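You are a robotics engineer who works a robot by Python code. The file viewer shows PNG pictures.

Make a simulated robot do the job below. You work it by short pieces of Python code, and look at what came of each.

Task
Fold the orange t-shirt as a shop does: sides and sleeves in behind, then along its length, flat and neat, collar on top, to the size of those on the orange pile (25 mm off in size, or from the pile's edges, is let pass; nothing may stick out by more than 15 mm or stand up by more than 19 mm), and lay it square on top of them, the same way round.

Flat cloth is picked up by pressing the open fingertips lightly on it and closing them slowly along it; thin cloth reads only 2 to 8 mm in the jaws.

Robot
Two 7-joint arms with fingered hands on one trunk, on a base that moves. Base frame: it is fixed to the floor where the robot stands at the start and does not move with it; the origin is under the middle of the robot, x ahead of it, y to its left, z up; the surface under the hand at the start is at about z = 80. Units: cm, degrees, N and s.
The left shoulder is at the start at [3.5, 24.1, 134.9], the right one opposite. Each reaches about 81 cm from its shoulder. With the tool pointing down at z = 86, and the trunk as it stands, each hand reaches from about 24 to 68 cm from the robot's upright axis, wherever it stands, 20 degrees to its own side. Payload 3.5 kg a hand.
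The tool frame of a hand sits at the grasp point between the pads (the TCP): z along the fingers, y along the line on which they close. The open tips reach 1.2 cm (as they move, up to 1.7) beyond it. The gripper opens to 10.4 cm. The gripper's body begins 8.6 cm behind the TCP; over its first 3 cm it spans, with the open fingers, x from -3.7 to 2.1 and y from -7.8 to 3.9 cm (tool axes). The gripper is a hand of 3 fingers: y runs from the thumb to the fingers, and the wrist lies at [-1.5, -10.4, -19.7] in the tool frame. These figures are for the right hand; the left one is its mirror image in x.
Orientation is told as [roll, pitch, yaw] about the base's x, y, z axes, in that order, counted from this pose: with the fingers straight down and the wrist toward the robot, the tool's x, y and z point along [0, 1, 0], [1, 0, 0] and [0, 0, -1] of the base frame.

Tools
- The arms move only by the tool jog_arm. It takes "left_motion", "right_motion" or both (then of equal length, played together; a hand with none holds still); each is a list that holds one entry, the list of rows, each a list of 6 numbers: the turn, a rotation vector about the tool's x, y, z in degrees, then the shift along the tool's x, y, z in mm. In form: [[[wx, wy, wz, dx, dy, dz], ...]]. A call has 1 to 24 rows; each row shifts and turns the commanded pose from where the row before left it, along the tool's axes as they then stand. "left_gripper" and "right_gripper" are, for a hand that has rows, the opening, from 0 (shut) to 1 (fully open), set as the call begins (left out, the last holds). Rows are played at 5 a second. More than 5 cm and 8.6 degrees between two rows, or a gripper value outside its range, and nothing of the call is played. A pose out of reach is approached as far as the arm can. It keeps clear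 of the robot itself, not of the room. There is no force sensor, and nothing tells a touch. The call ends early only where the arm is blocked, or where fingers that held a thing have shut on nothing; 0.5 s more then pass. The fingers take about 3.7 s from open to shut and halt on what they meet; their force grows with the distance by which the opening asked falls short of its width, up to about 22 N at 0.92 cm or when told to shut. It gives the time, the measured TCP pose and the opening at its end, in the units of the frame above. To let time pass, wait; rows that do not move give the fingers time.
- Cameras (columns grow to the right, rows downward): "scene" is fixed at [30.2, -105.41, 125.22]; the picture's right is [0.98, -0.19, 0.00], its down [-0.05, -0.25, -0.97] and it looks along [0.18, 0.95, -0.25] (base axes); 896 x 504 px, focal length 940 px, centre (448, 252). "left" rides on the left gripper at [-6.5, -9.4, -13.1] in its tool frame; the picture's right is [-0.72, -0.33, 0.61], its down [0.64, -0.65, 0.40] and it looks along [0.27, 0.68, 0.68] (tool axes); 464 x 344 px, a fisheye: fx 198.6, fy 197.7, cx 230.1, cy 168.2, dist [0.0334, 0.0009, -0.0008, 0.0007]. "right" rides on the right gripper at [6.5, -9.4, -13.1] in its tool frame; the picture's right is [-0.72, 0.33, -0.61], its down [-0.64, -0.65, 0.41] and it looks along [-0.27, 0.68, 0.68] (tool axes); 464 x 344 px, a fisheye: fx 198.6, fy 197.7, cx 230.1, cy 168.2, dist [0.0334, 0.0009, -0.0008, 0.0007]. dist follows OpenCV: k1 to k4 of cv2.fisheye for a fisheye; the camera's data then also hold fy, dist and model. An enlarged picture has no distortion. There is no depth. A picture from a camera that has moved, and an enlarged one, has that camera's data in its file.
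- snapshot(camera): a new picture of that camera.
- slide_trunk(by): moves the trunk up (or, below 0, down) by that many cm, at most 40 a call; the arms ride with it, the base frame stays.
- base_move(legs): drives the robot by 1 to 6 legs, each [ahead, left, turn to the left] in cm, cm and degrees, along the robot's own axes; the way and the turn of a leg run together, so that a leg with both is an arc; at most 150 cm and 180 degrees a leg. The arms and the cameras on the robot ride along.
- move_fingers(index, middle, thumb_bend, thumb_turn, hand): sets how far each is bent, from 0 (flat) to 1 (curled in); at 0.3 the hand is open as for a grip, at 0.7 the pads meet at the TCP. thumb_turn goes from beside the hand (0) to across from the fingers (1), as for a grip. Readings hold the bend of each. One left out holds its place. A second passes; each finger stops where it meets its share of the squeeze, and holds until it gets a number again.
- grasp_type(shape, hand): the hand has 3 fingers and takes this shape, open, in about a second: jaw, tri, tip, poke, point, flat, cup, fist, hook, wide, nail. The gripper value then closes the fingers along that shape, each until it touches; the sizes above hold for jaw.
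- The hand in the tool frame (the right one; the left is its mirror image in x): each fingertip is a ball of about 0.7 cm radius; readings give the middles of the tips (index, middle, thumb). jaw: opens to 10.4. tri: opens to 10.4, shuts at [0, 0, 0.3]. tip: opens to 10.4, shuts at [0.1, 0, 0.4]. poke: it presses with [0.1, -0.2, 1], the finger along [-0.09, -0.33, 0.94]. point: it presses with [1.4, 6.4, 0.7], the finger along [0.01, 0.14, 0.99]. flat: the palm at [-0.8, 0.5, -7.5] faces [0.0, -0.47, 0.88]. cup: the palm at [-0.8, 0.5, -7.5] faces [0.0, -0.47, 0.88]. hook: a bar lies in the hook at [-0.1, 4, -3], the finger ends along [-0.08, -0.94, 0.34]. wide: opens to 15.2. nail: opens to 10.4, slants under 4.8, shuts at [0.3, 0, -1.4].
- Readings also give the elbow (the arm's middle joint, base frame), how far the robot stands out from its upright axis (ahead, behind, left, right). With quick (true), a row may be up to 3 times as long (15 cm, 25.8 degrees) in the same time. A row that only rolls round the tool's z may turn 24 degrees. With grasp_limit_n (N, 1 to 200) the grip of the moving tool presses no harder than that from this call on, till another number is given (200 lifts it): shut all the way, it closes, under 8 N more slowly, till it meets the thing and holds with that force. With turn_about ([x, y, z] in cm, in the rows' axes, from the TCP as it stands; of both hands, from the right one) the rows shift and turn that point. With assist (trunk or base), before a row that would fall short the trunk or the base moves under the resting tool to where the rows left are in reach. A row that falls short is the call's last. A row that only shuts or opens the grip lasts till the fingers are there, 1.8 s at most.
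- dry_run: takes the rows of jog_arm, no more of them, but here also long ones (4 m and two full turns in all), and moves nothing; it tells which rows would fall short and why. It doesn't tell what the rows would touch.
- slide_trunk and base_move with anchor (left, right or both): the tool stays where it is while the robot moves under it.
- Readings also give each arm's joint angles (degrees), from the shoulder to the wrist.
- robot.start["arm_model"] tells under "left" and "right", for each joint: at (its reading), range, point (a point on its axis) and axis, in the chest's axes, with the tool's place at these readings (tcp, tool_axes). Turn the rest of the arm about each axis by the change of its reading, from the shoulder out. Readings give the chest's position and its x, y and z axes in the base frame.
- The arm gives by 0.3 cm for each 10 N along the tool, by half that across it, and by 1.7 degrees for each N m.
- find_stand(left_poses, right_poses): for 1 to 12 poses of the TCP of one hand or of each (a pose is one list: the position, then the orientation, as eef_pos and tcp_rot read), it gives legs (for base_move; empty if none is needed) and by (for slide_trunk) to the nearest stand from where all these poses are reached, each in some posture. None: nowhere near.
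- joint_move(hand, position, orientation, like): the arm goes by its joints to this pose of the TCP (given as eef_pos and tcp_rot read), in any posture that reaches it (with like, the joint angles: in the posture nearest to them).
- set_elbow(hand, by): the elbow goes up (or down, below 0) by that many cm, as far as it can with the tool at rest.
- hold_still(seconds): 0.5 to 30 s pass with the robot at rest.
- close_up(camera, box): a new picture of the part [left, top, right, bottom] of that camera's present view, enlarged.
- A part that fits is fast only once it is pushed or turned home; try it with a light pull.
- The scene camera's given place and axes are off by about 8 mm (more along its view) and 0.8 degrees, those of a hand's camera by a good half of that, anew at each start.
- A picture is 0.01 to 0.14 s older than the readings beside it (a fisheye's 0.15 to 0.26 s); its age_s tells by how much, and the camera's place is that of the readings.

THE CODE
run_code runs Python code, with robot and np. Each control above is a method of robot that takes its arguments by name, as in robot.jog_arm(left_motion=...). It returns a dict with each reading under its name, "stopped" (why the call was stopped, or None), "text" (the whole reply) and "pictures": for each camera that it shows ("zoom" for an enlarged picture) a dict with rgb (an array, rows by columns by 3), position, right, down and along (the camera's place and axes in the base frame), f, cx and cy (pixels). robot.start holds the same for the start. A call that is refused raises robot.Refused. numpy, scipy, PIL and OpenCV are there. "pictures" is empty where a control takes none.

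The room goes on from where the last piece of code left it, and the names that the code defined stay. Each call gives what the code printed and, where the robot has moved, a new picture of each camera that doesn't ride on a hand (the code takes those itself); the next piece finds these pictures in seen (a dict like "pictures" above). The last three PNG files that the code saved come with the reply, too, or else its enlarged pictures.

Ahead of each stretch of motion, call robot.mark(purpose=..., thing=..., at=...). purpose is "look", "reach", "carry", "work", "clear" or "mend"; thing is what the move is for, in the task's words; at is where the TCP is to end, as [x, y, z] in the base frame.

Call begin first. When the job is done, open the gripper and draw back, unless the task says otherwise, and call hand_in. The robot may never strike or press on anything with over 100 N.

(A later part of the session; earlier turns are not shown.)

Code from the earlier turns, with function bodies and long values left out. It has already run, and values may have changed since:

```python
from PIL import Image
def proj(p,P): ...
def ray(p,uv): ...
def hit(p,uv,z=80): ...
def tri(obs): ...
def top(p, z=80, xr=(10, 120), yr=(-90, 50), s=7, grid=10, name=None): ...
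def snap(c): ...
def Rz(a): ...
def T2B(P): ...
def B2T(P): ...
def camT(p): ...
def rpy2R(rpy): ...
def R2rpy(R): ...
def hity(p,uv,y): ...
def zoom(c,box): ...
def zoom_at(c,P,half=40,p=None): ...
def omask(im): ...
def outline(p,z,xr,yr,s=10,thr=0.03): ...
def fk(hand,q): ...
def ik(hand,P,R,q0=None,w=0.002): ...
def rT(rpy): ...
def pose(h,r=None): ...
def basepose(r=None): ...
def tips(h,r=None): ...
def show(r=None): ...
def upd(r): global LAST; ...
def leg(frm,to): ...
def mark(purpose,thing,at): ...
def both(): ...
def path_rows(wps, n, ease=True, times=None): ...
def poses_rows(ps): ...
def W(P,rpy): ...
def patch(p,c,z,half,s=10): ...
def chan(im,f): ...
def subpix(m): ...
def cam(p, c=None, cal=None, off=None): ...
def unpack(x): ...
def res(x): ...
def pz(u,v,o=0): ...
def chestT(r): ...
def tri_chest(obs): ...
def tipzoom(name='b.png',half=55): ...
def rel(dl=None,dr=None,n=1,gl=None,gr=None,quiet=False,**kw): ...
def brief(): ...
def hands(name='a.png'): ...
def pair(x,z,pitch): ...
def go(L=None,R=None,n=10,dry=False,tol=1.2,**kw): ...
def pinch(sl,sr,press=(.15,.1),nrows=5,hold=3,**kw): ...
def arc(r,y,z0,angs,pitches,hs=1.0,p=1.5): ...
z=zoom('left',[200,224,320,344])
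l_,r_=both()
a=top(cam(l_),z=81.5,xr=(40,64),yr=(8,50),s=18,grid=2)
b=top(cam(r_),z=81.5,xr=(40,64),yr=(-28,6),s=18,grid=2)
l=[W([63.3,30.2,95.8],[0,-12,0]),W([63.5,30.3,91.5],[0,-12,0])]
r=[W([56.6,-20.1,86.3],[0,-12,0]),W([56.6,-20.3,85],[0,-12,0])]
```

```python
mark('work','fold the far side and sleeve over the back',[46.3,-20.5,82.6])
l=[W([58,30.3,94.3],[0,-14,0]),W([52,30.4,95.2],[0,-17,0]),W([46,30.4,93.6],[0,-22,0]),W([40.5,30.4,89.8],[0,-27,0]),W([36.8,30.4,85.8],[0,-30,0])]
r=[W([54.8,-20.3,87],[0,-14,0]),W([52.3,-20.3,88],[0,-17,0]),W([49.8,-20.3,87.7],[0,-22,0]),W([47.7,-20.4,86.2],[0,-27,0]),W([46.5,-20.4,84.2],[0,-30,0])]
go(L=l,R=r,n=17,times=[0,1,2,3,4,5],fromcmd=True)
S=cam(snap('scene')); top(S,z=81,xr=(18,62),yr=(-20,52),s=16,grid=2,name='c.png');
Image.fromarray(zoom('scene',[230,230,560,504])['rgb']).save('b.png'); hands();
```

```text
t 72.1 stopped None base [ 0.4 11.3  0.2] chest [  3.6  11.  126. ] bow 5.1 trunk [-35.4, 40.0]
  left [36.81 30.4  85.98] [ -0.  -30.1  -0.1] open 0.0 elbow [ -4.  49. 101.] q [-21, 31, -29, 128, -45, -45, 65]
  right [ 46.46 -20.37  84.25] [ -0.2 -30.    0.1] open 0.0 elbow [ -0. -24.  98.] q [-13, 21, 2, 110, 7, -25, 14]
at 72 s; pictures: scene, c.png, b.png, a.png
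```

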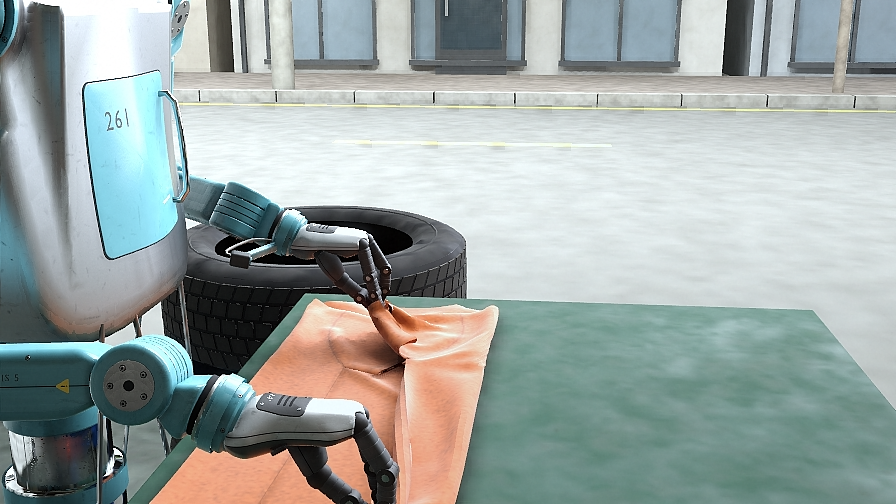

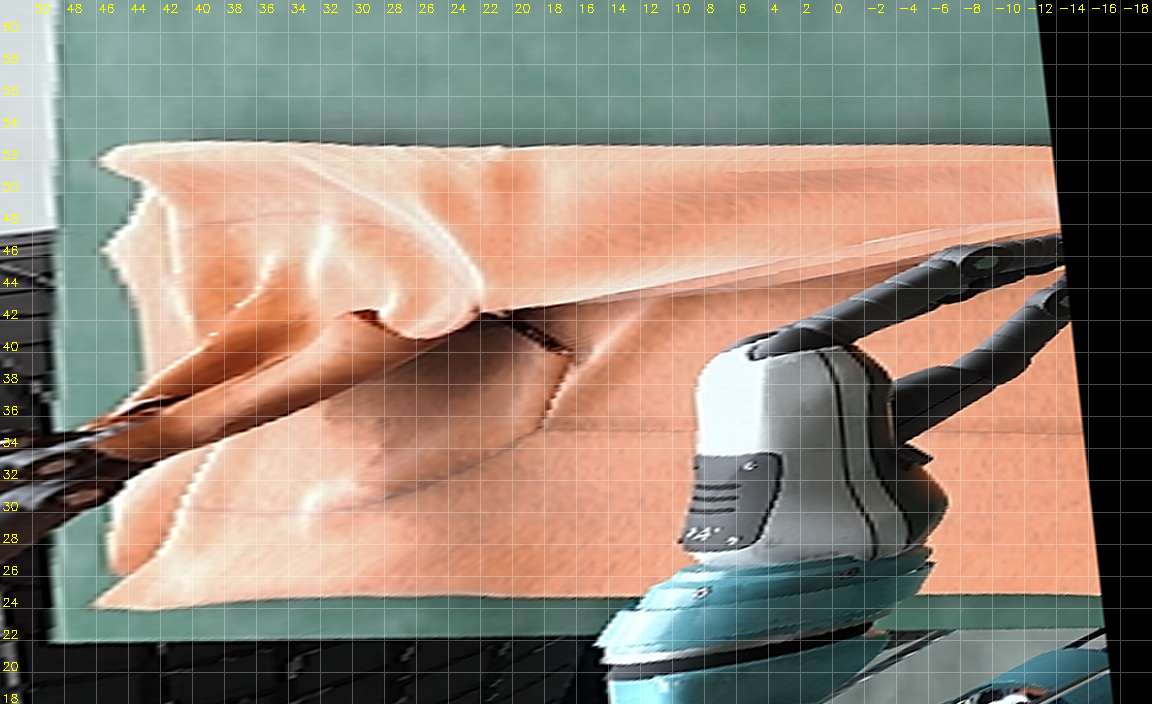

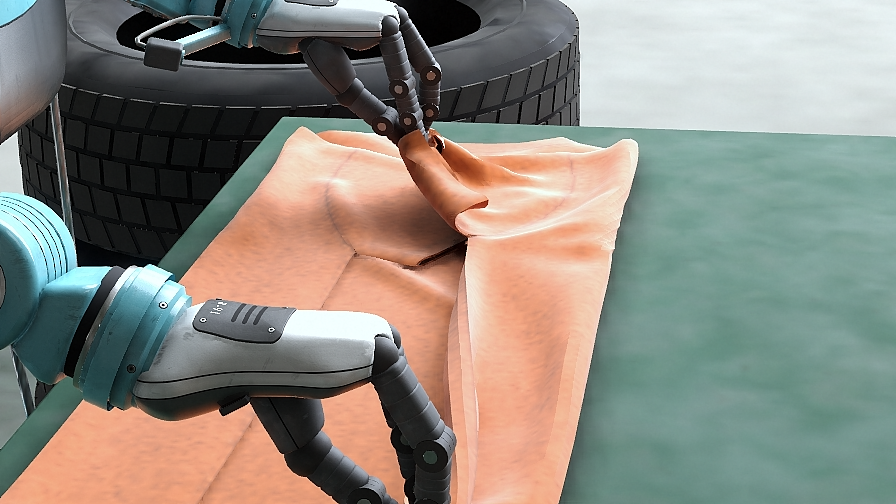

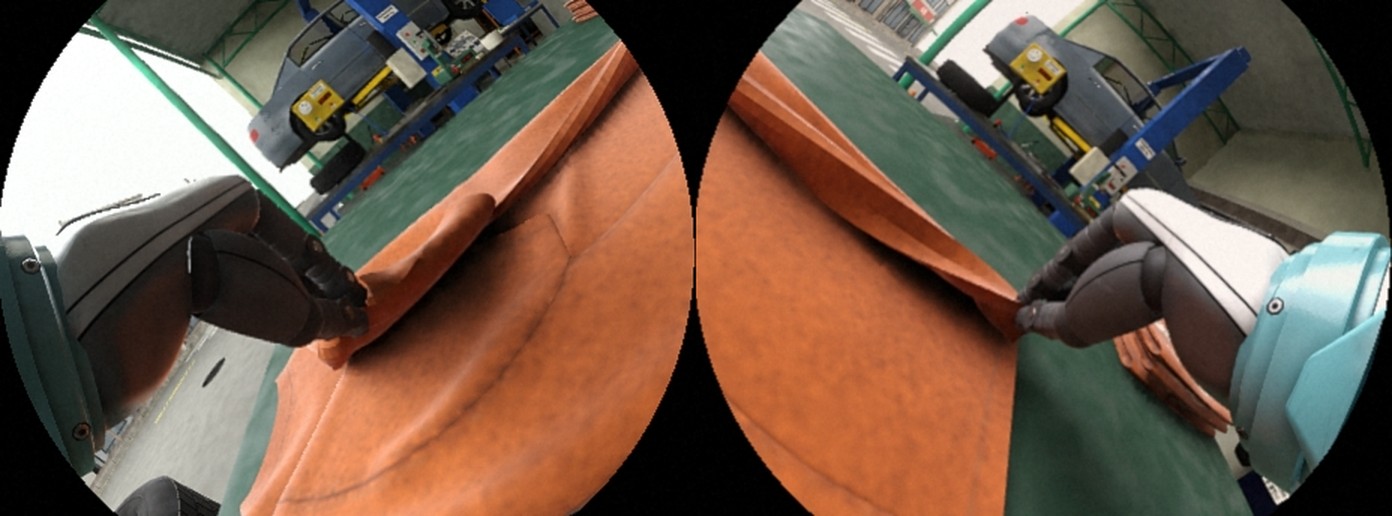

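```python
go(L=[W([33.9,30.1,83.0],[0,-24,0])],R=[W([45.3,-20.5,82.6],[0,-24,0])],n=4,fromcmd=True)
mark('clear','second side fold of the orange t-shirt',[43,-20.5,86])
go(L=[W([32.7,30.1,83.0],[0,-10,0])],R=[W([44.1,-20.5,82.6],[0,-10,0])],n=5,fromcmd=True,gl=.3,gr=.3,ease=False)
tipzoom('c.png',70)
Image.fromarray(zoom('scene',[230,230,560,504])['rgb']).save('b.png'); hands();
```

```text
t 73.5 stopped None base [ 0.4 11.3  0.2] chest [  3.6  11.  126. ] bow 5.1 trunk [-35.4, 40.0]
  left [33.93 30.07 83.09] [ -0.2 -24.3  -0.1] open 0.0 elbow [ -5.  49. 101.] q [-23, 31, -30, 127, -43, -46, 64]
  right [ 45.29 -20.45  82.63] [ -0.3 -24.1   0.1] open 0.0 elbow [ -0. -25.  98.] q [-13, 22, 0, 111, 8, -31, 14]
t 75.0 stopped None base [ 0.4 11.3  0.2] chest [  3.6  11.  126. ] bow 5.1 trunk [-35.4, 40.0]
  left [32.71 30.07 83.09] [  0.  -10.   -0.1] open 3.08 elbow [ -1.  51. 101.] q [-16, 34, -32, 132, -20, -63, 51]
  right [ 44.06 -20.52  82.63] [ -0.2 -10.1   0. ] open 3.02 elbow [  3. -27.  99.] q [-7, 27, -2, 114, 14, -52, 16]
at 75 s; pictures: scene, c.png, b.png, a.png
```

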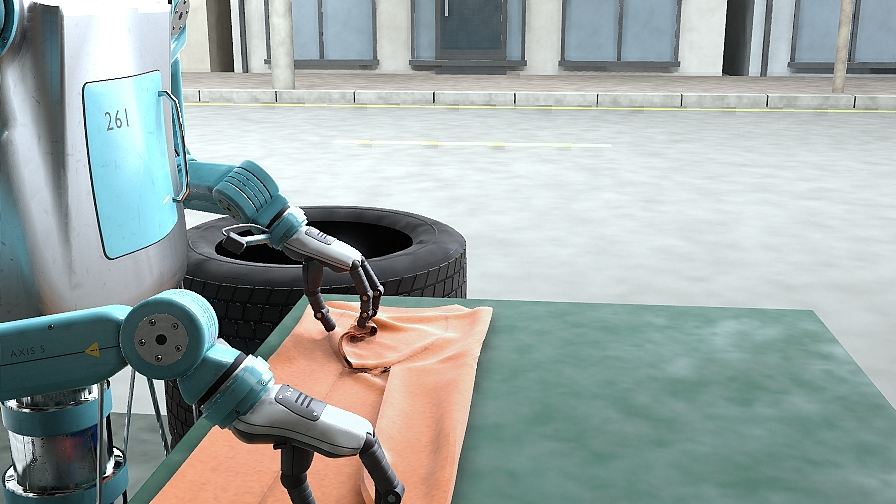

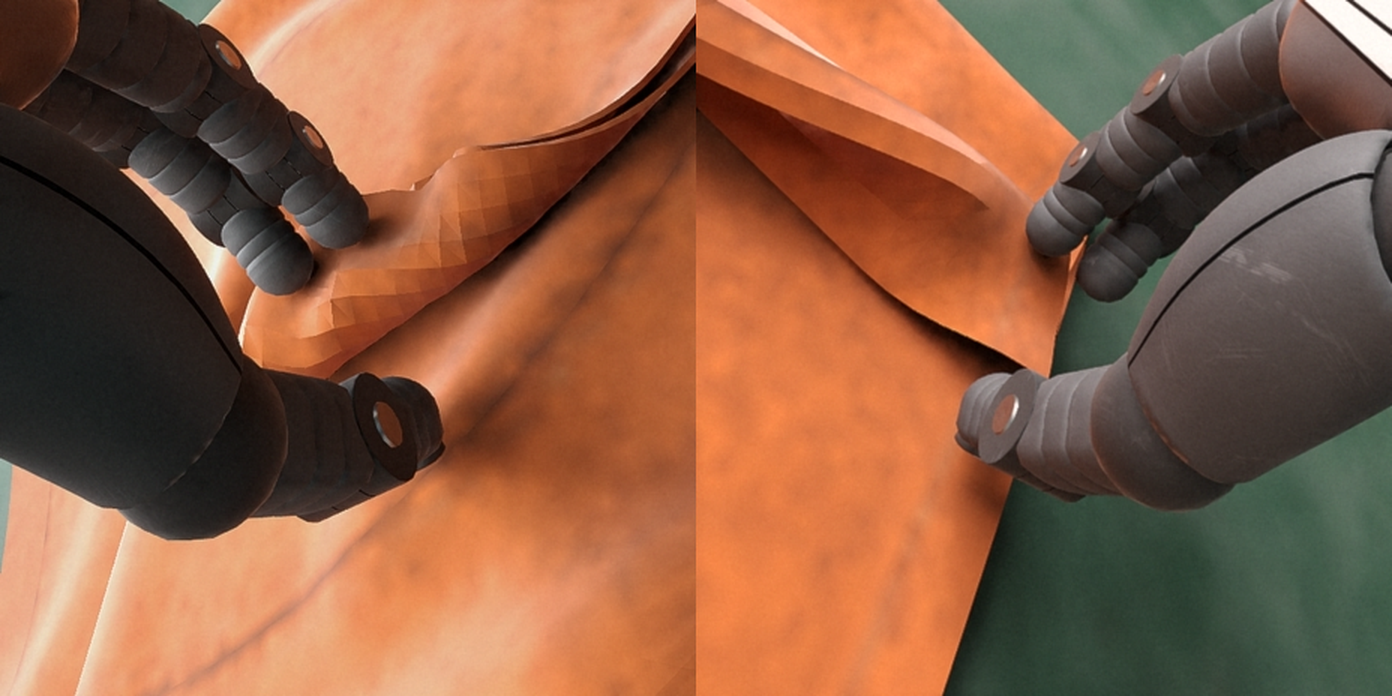

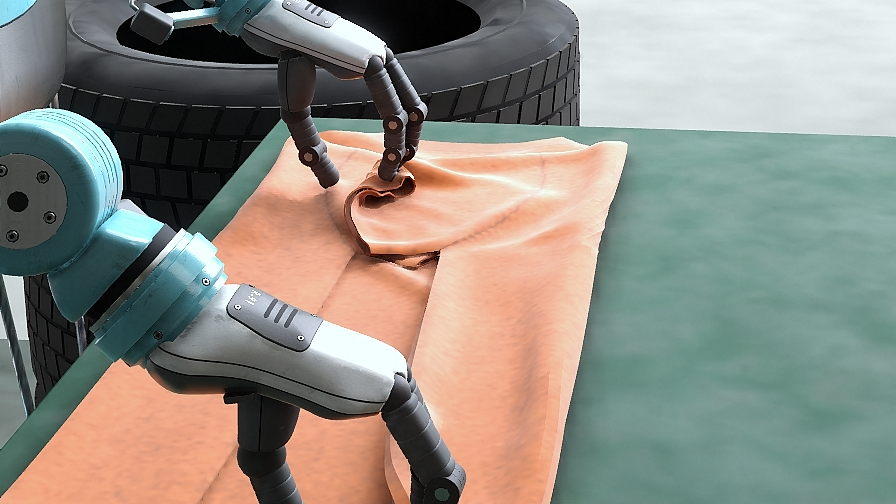

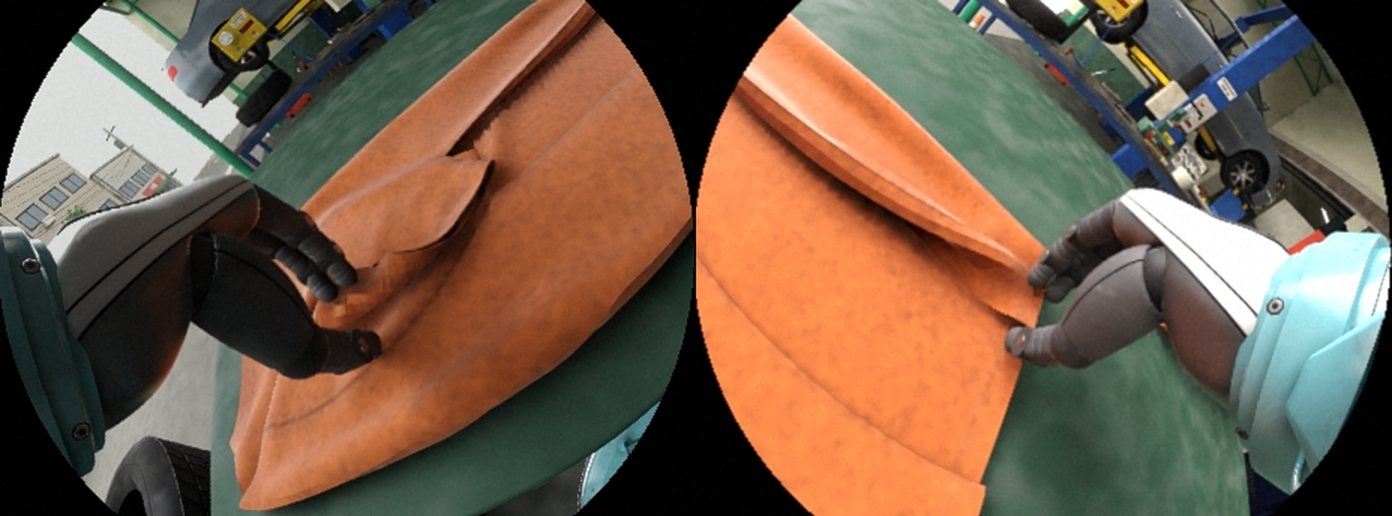

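```python
go(L=[W([30.5,30.1,83.5],[0,0,0]),W([26.7,30.1,83.4],[0,5,0]),W([25.5,30.1,86],[0,5,0])],R=[W([42,-20.3,83.0],[0,0,0]),W([38,-20.3,82.8],[0,5,0]),W([36.5,-20.3,85.5],[0,5,0])],n=11,fromcmd=True,times=[0,1,2.2,3])
tipzoom('c.png',80)
Image.fromarray(zoom('scene',[230,230,560,504])['rgb']).save('b.png'); hands();
```

```text
Traceback (most recent call last):
  File "code38", line 2, in <module>
    go(L=[W([30.5,30.1,83.5],[0,0,0]),W([26.7,30.1,83.4],[0,5,0]),W([25.5,30.1,86],[0,5,0])],R=[W([42,-20.3,83.0],[0,0,0]),W([38,-20.3,82.8],[0,5,0]),W([36.5,-20.3,85.5],[0,5,0])],n=11,fromcmd=True,times=[0,1,2.2,3])
    ~~^^^^^^^^^^^^^^^^^^^^^^^^^^^^^^^^^^^^^^^^^^^^^^^^^^^^^^^^^^^^^^^^^^^^^^^^^^^^^^^^^^^^^^^^^^^^^^^^^^^^^^^^^^^^^^^^^^^^^^^^^^^^^^^^^^^^^^^^^^^^^^^^^^^^^^^^^^^^^^^^^^^^^^^^^^^^^^^^^^^^^^^^^^^^^^^^^^^^^^^^^^^^^^^^^^
  File "code26", line 11, in go
    if 'every row is in reach' not in d['text']: raise RuntimeError(d['text'])
                                                 ^^^^^^^^^^^^^^^^^^^^^^^^^^^^^
RuntimeError: left hand would fall short: row 10, 11 (row 10: joint 4 at its end (1 is at the shoulder); short by 0.7 cm and 0.0 degrees; the last pose is in reach with the trunk moved by 5.0 cm; with assist the robot looks for a place from which the rows are in reach)
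left fingertips at the last pose, as now bent (base frame): [[35.5, 19.3, 85.5], [36.1, 20.9, 85.5], [31.3, 21.3, 86.0]]
right fingertips at the last pose, as now bent (base frame): [[30.7, -30.8, 84.9], [30.1, -32.4, 84.9], [26.1, -29.9, 85.4]]
at 75 s; pictures: scene
```

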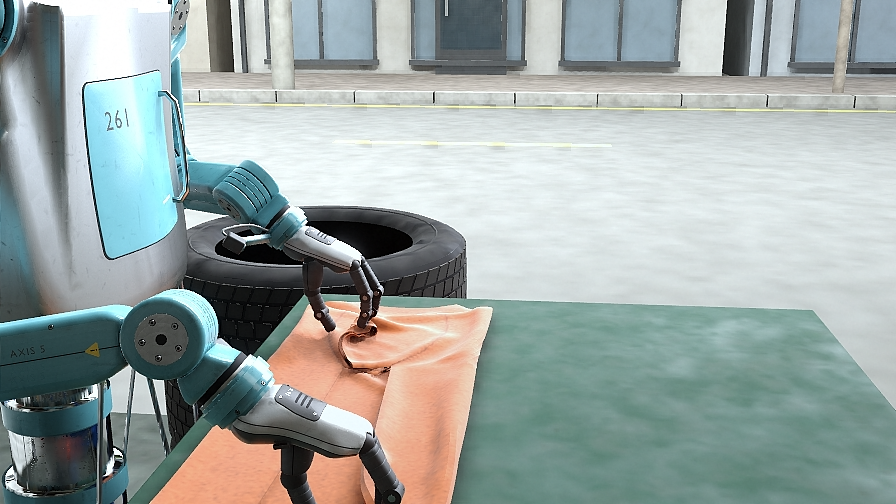

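```python
go(L=[W([30.5,30.1,83.5],[0,0,0]),W([26.9,30.1,83.4],[0,3,0])],R=[W([42,-20.3,83.0],[0,0,0]),W([38.2,-20.3,82.8],[0,3,0])],n=9,fromcmd=True,times=[0,1,2.2])
tipzoom('c.png',80)
Image.fromarray(zoom('scene',[230,230,560,504])['rgb']).save('b.png'); hands();
```

```text
t 77.1 stopped None base [ 0.4 11.3  0.2] chest [  3.6  11.  126. ] bow 5.0 trunk [-35.4, 40.0]
  left [27.   30.03 83.52] [-0.2  2.6  0. ] open 3.08 elbow [ -2.  52. 102.] q [-17, 36, -32, 140, -10, -76, 49]
  right [ 38.18 -20.33  82.83] [-0.3  2.8 -0.1] open 3.02 elbow [  2. -28. 100.] q [-10, 30, -1, 121, 19, -69, 18]
at 77 s; pictures: scene, c.png, b.png, a.png
```

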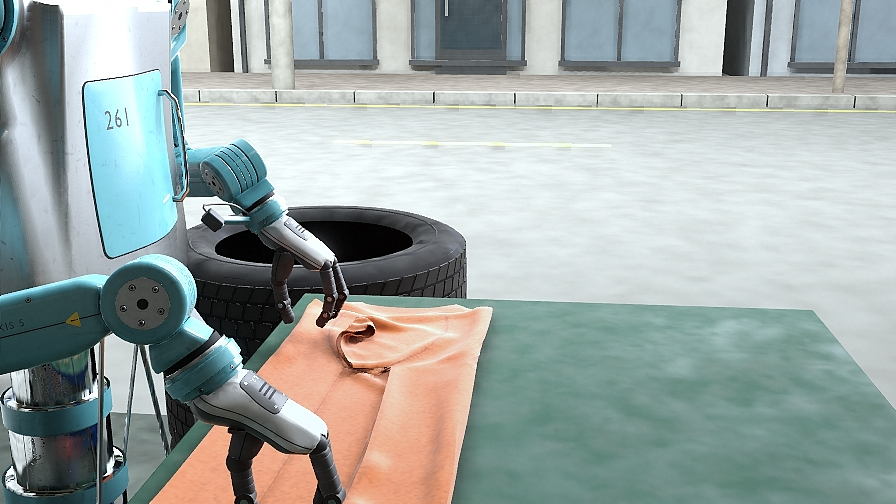

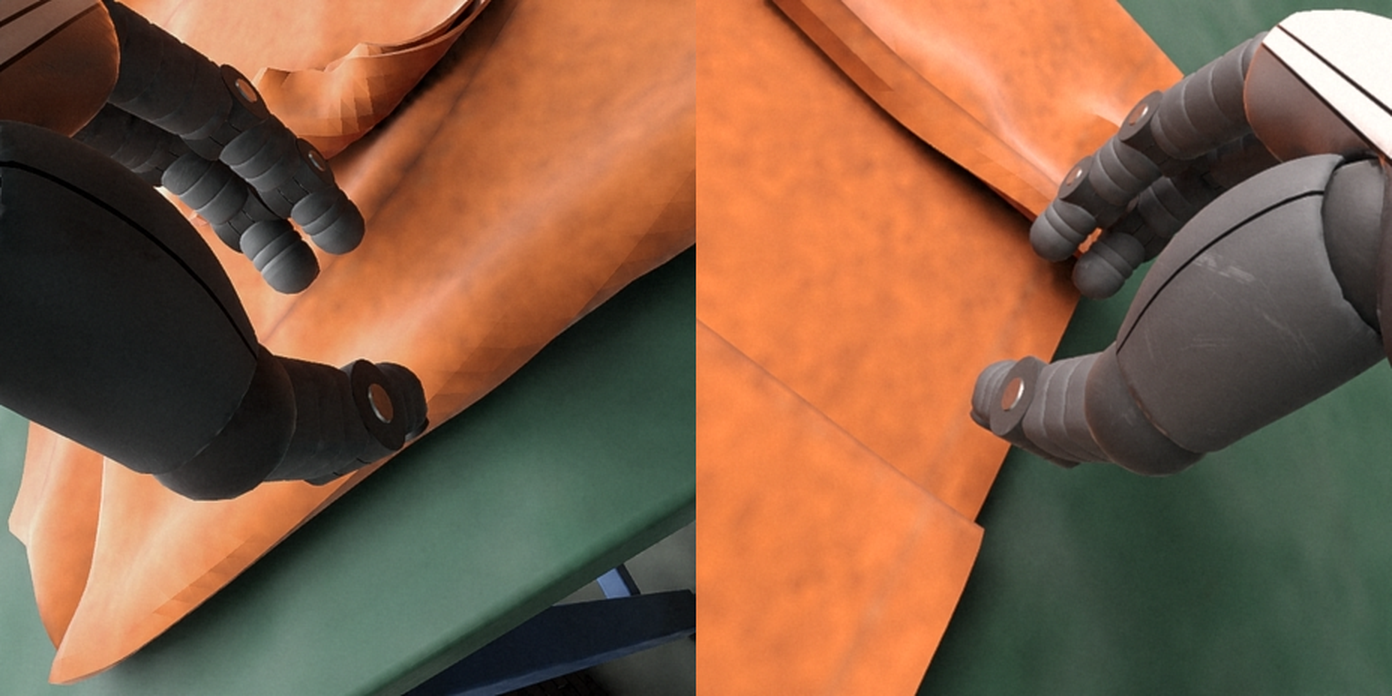

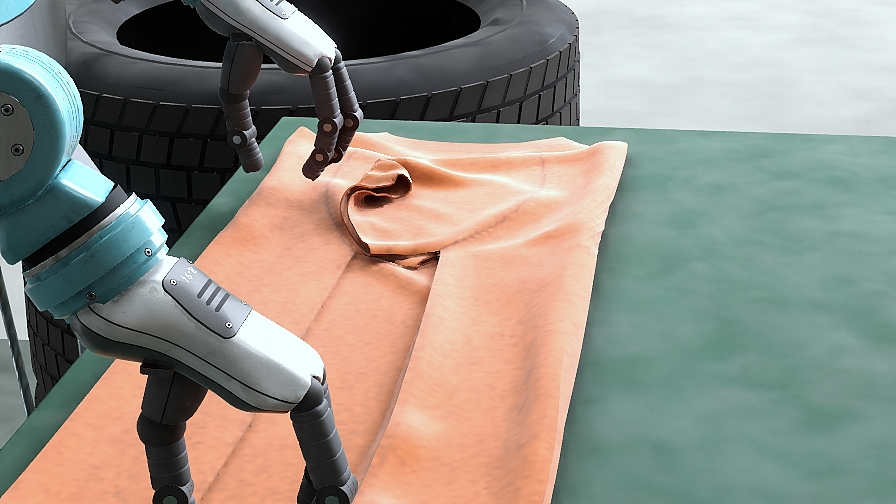

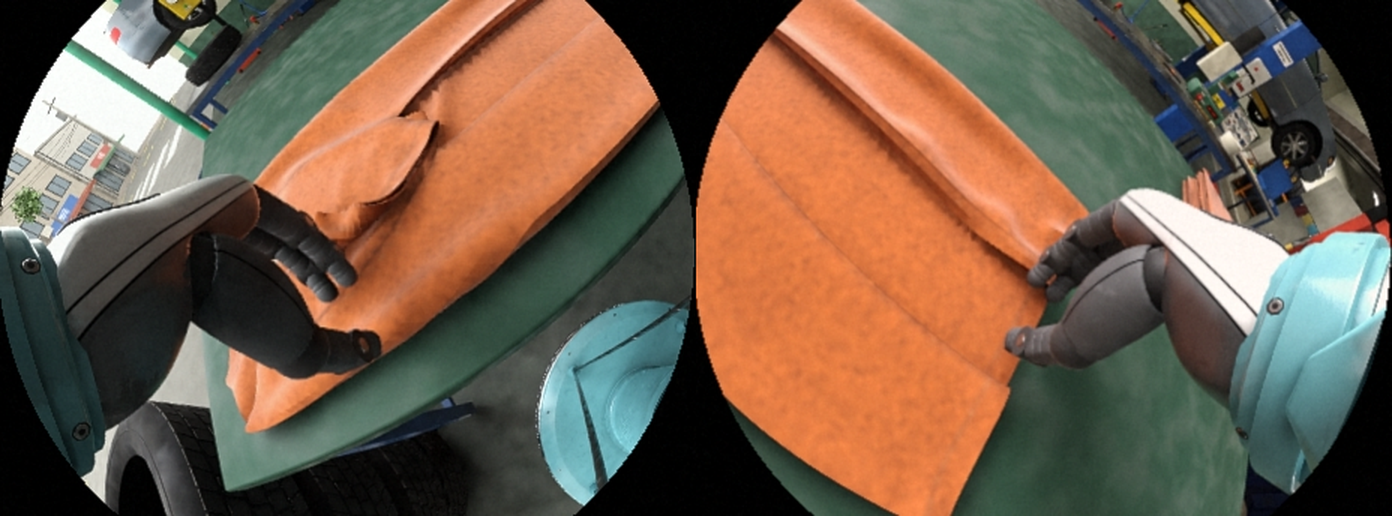

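```python
Zs=zoom('scene',[320,305,420,380]); Zl=zoom('left',[195,105,275,185]); Zl['hand']='left'
Image.fromarray(Zs['rgb']).save('a.png'); Image.fromarray(Zl['rgb']).resize((928,928),Image.LANCZOS).save('b.png')
a=top(cam(Zl),z=82.5,xr=(28,46),yr=(16,40),s=30,grid=2); b=top(cam(Zs),z=82.5,xr=(28,46),yr=(16,40),s=30,grid=2)
Image.fromarray(np.hstack([a,b])).save('c.png')
```

```text
at 77 s; pictures: a.png, b.png, c.png
```

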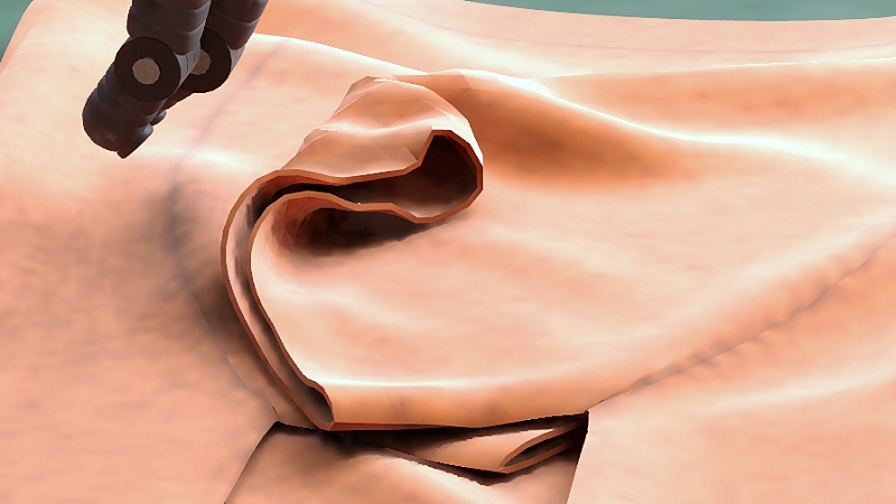

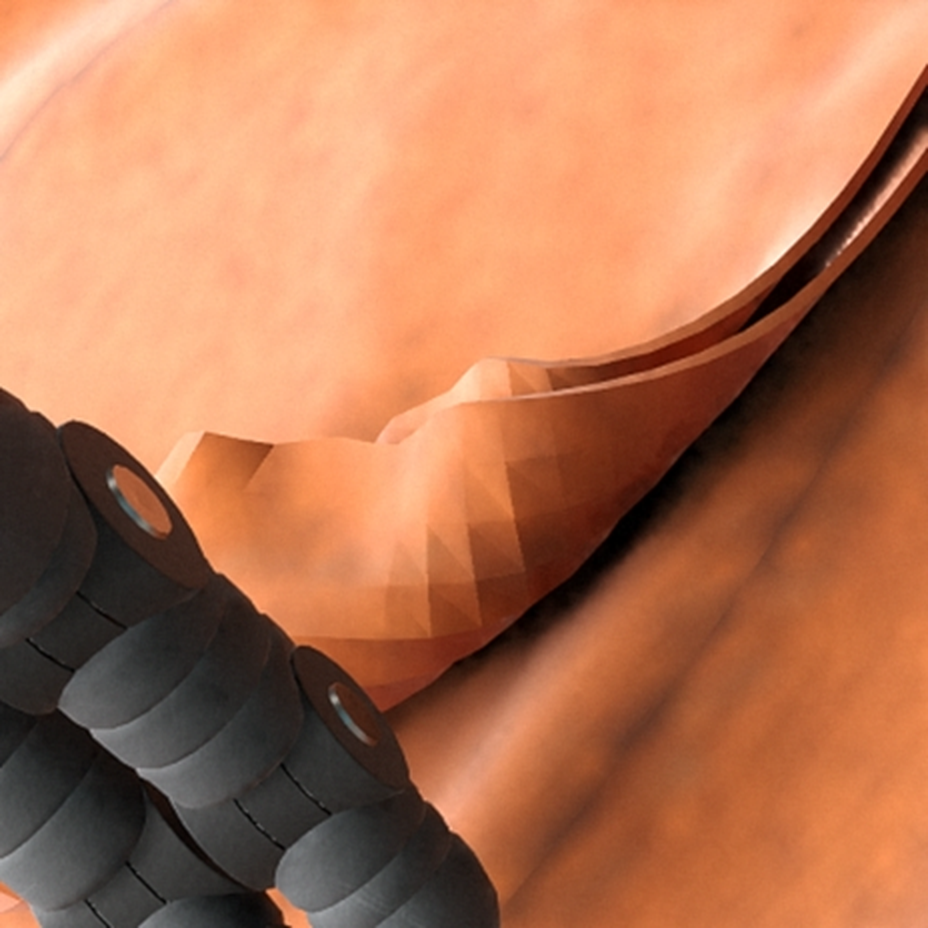

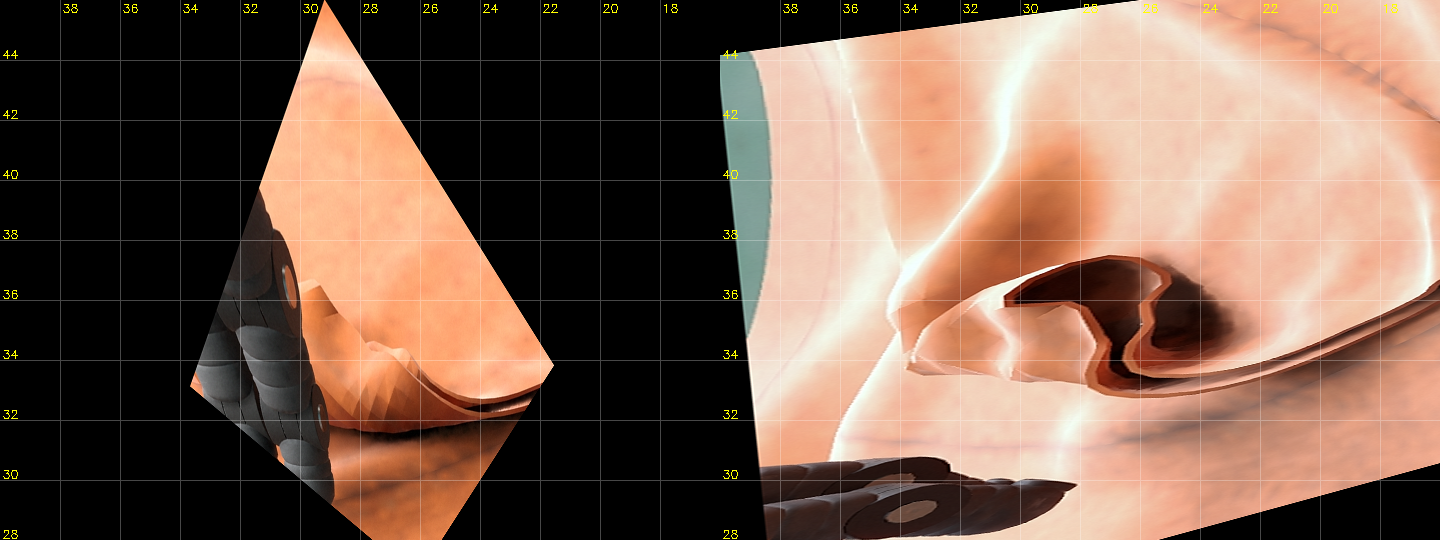

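```python
mark('mend','curled sleeve tip of the orange t-shirt',[25.3,29.8,83.4])
go(L=[W([30,29.8,86.5],[0,8,0]),W([34.2,29.7,86.3],[0,14,0]),W([34.8,29.7,83.5],[0,14,0])],R=[W([38,-20.3,85],[0,2,5]),W([38,-20.3,88],[0,0,15]),W([38,-20.3,91],[0,0,28])],n=9,fromcmd=True,gl=.68,gr=.36,times=[0,1,2,2.8])
print(tips('left').round(2))
Image.fromarray(zoom('scene',[300,290,440,390])['rgb']).save('a.png')
go(L=[W([25.4,29.9,83.35],[0,14,0])],n=10,fromcmd=True)
Image.fromarray(zoom('scene',[230,260,520,440])['rgb']).save('b.png');tipzoom('c.png',90)
```

```text
t 79.3 stopped None base [ 0.4 11.3  0.2] chest [  3.6  11.  126. ] bow 5.0 trunk [-35.4, 40.0]
  left [34.84 29.7  83.61] [ 0.1 13.7  0. ] open 7.2 elbow [ 8. 48. 99.] q [5, 28, -29, 125, 11, -91, 38]
  right [ 37.97 -20.26  91.04] [ 0.   0.  27.9] open 3.52 elbow [  4. -36. 106.] q [-10, 49, 5, 127, 52, -66, -3]
[[38.83 29.14 82.18]
 [38.73 30.82 82.2 ]
 [30.47 29.71 84.39]]
t 81.5 stopped None base [ 0.4 11.3  0.2] chest [  3.6  11.  126. ] bow 5.1 trunk [-35.4, 40.0]
  left [25.43 29.84 83.45] [ 0.1 13.6  0. ] open 7.2 elbow [  0.  51. 100.] q [-12, 34, -31, 140, 2, -89, 45]
  right [ 37.97 -20.26  91.05] [ 0.   0.  27.8] open 3.52 elbow [  4. -36. 106.] q [-10, 49, 5, 127, 52, -66, -3]
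at 82 s; pictures: scene, a.png, b.png, c.png
```

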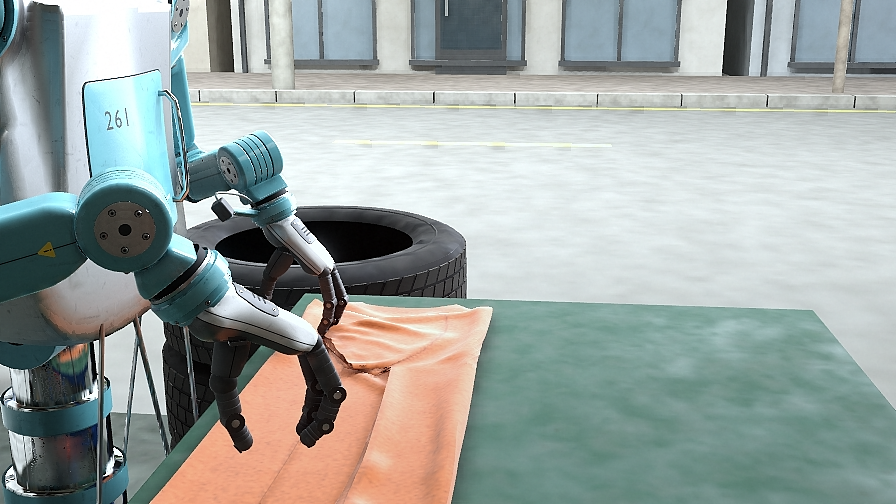

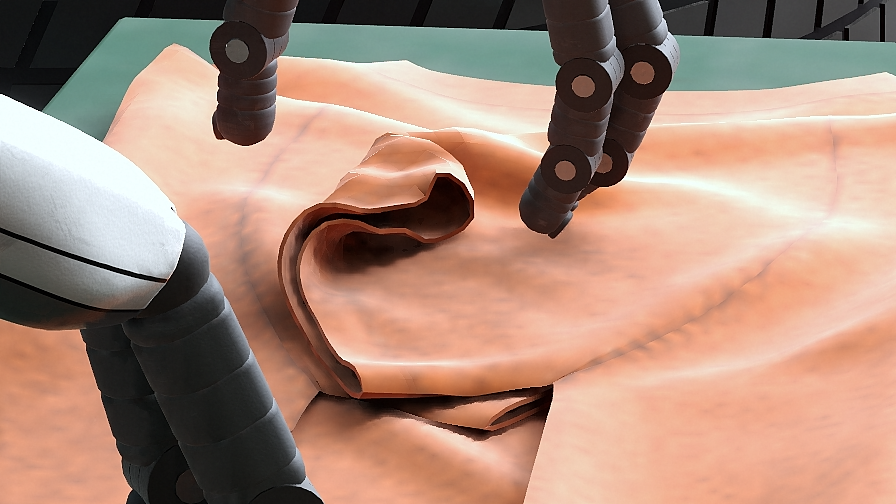

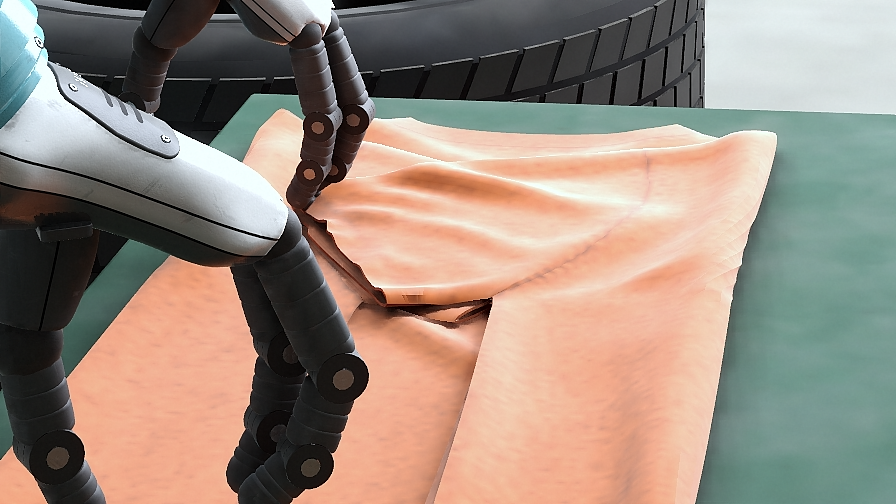

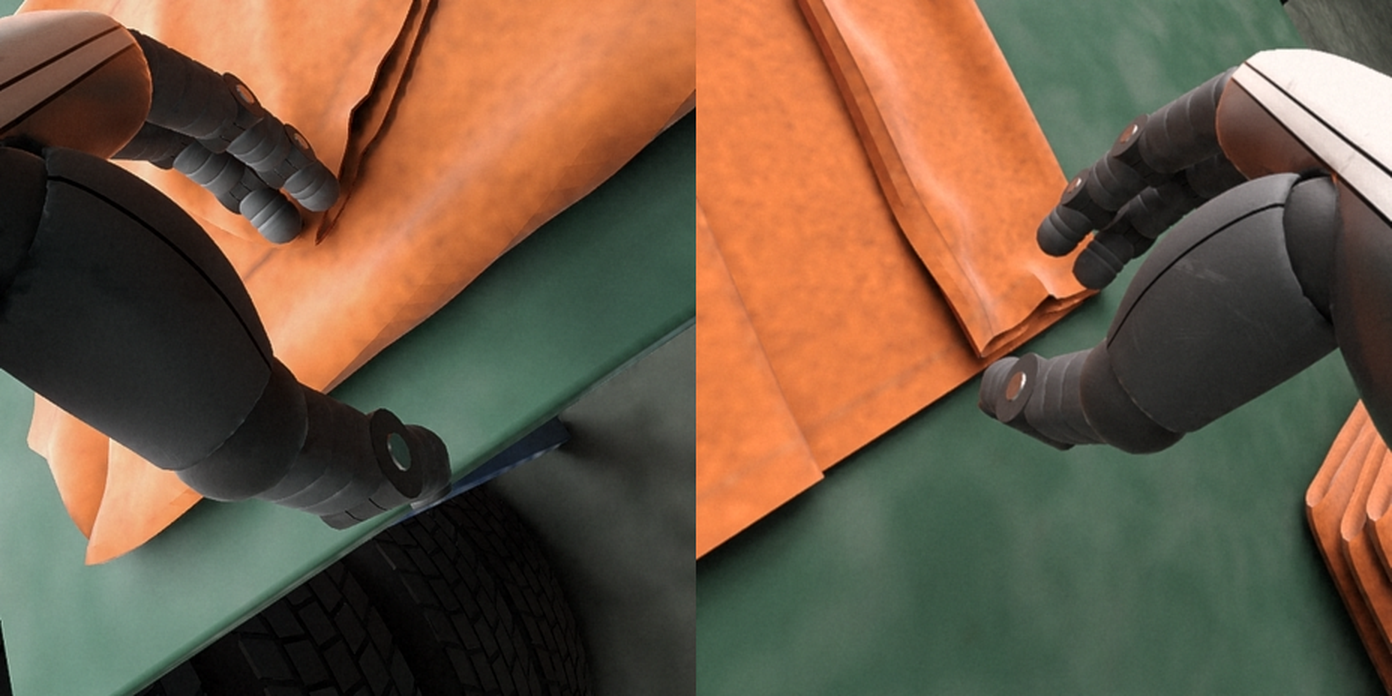

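```python
mark('reach','hem corners of the orange t-shirt',[28.5,-20.3,81.4])
go(L=[W([27.5,29.7,86.5],[0,11,-3]),W([36,23,93],[0,4,-30]),W([47,7,98],[0,0,-75])],R=[W([37,-19,92],[0,0,33]),W([34,-12,95],[0,0,55]),W([30,-2,98],[0,0,82])],n=15,gl=.25,gr=.25,times=[0,.5,1.6,3.2])
l_,r_=both()
S8=snap('scene')
upd(robot.base_move(legs=[leg(basepose(),(0.4,-10,0))])); show()
upd(robot.slide_trunk(by=-6)); show()
L9,R9=hands('a.png')
a=top(cam(S8),z=81,xr=(18,60),yr=(-26,52),s=12,grid=2); b=top(cam(r_),z=81,xr=(18,60),yr=(-26,52),s=12,grid=2)
Image.fromarray(np.vstack([a,b])).save('b.png')
a=top(cam(L9),z=80.8,xr=(20,58),yr=(-30,-4),s=20,grid=2); b=top(cam(R9),z=80.8,xr=(20,58),yr=(-30,-4),s=20,grid=2)
Image.fromarray(np.hstack([a,b])).save('c.png')
```

```text
t 85.0 stopped None base [ 0.4 11.3  0.2] chest [  3.6  11.  126. ] bow 5.1 trunk [-35.4, 40.0]
  left [47.06  7.08 97.97] [ -0.1  -0.2 -74.9] open 2.56 elbow [ 29.  37. 107.] q [53, 8, -47, 91, 55, -82, -19]
  right [29.99 -1.95 97.92] [-0.3  0.2 81.9] open 2.56 elbow [ 15. -33. 105.] q [24, 43, -28, 140, 70, -86, -19]
t 87.0 stopped None base [  0.8 -10.2   0.1] chest [  3.7 -10.4 126. ] bow 5.1 trunk [-35.4, 40.0]
  left [ 47.14 -14.33  97.95] [ -0.1  -0.2 -74.9] open 2.56 elbow [ 29.  16. 107.] q [53, 8, -47, 91, 55, -82, -19]
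  right [ 30.03 -23.38  97.91] [-0.3  0.2 81.8] open 2.56 elbow [ 15. -54. 105.] q [24, 43, -28, 140, 70, -86, -19]
t 88.3 stopped None base [  0.8 -10.2   0.1] chest [  5.2 -10.4 120. ] bow 7.6 trunk [-29.4, 46.0]
  left [ 47.08 -14.33  92.04] [  0.   -0.2 -74.9] open 2.56 elbow [ 30.  17. 101.] q [55, 10, -49, 96, 55, -82, -15]
  right [ 29.97 -23.36  92.03] [-0.4  0.2 81.8] open 2.56 elbow [ 18. -58. 103.] q [33, 53, -39, 143, 71, -75, -13]
at 88 s; pictures: scene, a.png, b.png, c.png
```

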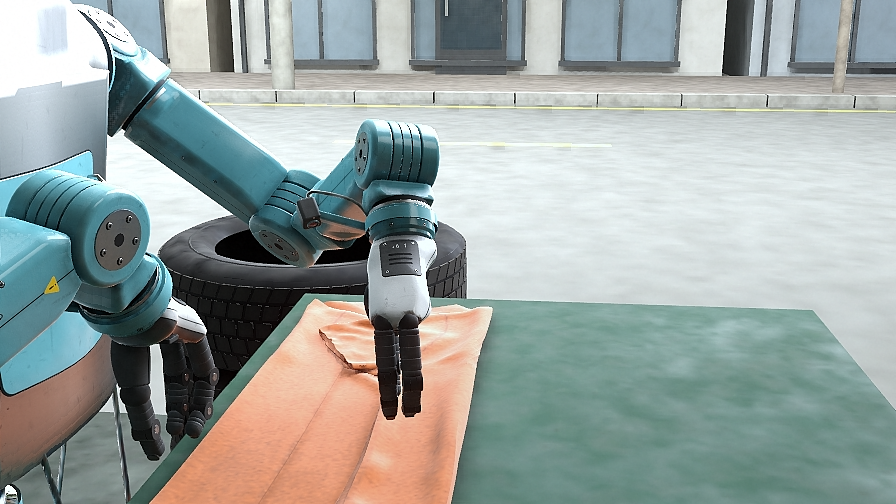

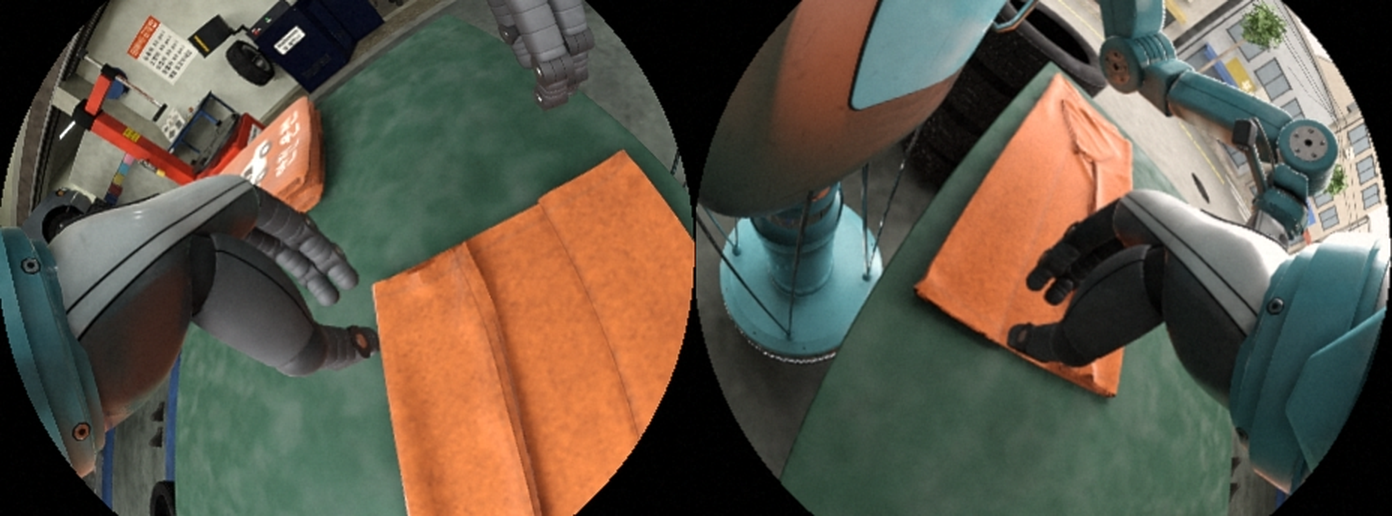

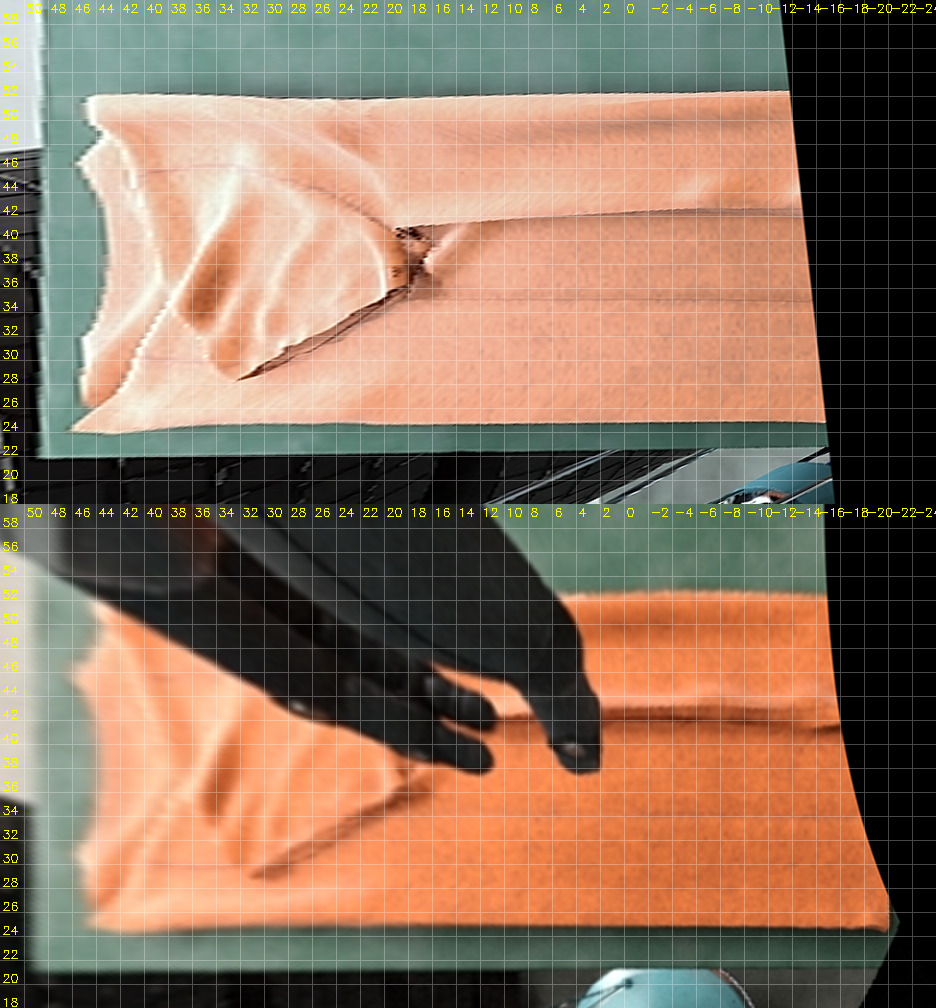

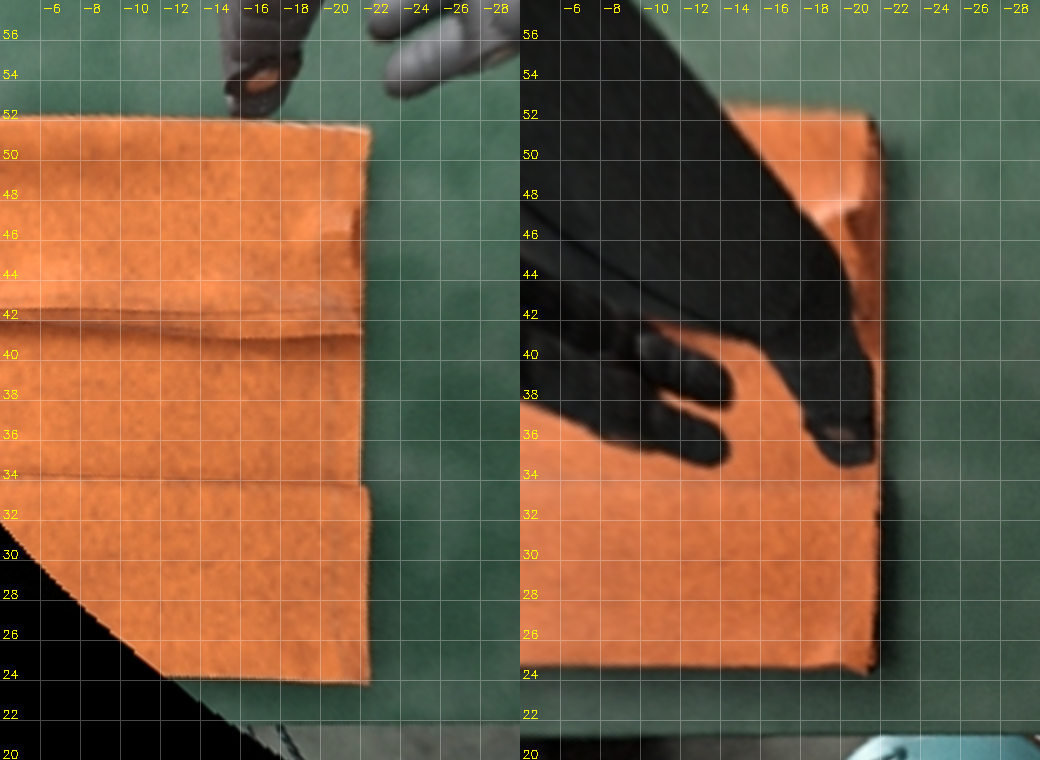

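```python
go(L=[W([47.3,-19.3,85.5],[0,0,-88]),W([47.3,-19.9,81.8],[0,0,-90])],R=[W([29.6,-20.3,85.5],[0,0,89]),W([29.6,-19.9,81.9],[0,0,90])],n=8,times=[0,1.8,2.8])
brief()
rel([0,0,-.3],[0,0,-.3],n=1)
tipzoom()
```

```text
t 90.2 stopped None base [  0.8 -10.2   0.1] chest [  5.2 -10.4 120. ] bow 7.6 trunk [-29.4, 46.0]
  left [ 47.33 -19.93  81.73] [ -0.1   0.1 -89.9] open 2.56 elbow [ 30.  11. 100.] q [53, -1, -55, 69, 60, -70, -42]
  right [ 29.61 -19.94  81.82] [ 0.1  0.  89.8] open 2.56 elbow [ 17. -54.  99.] q [27, 45, -51, 129, 61, -67, -29]
left cmd [ 47.3 -19.9  81.8] at [ 47.33 -19.93  81.73] [ -0.1   0.1 -89.9] open 2.56 tipz [80.64 80.76 80.77] bend [0.6, 0.61, 0.61, 1.0] None
right cmd [ 29.6 -19.9  81.9] at [ 29.61 -19.94  81.82] [ 0.1  0.  89.8] open 2.56 tipz [80.74 80.73 80.79] bend [0.6, 0.6, 0.6, 1.0] None
left cmd [ 47.3 -19.9  81.5] at [ 47.33 -19.92  81.49] [ -0.1   0.2 -89.9] open 2.56 tipz [80.39 80.52 80.54] bend [0.6, 0.61, 0.61, 1.0] None
right cmd [ 29.6 -19.9  81.6] at [ 29.61 -19.93  81.57] [ 0.1 -0.1 89.8] open 2.56 tipz [80.51 80.47 80.54] bend [0.61, 0.6, 0.6, 1.0] None
at 91 s; pictures: scene, b.png
```

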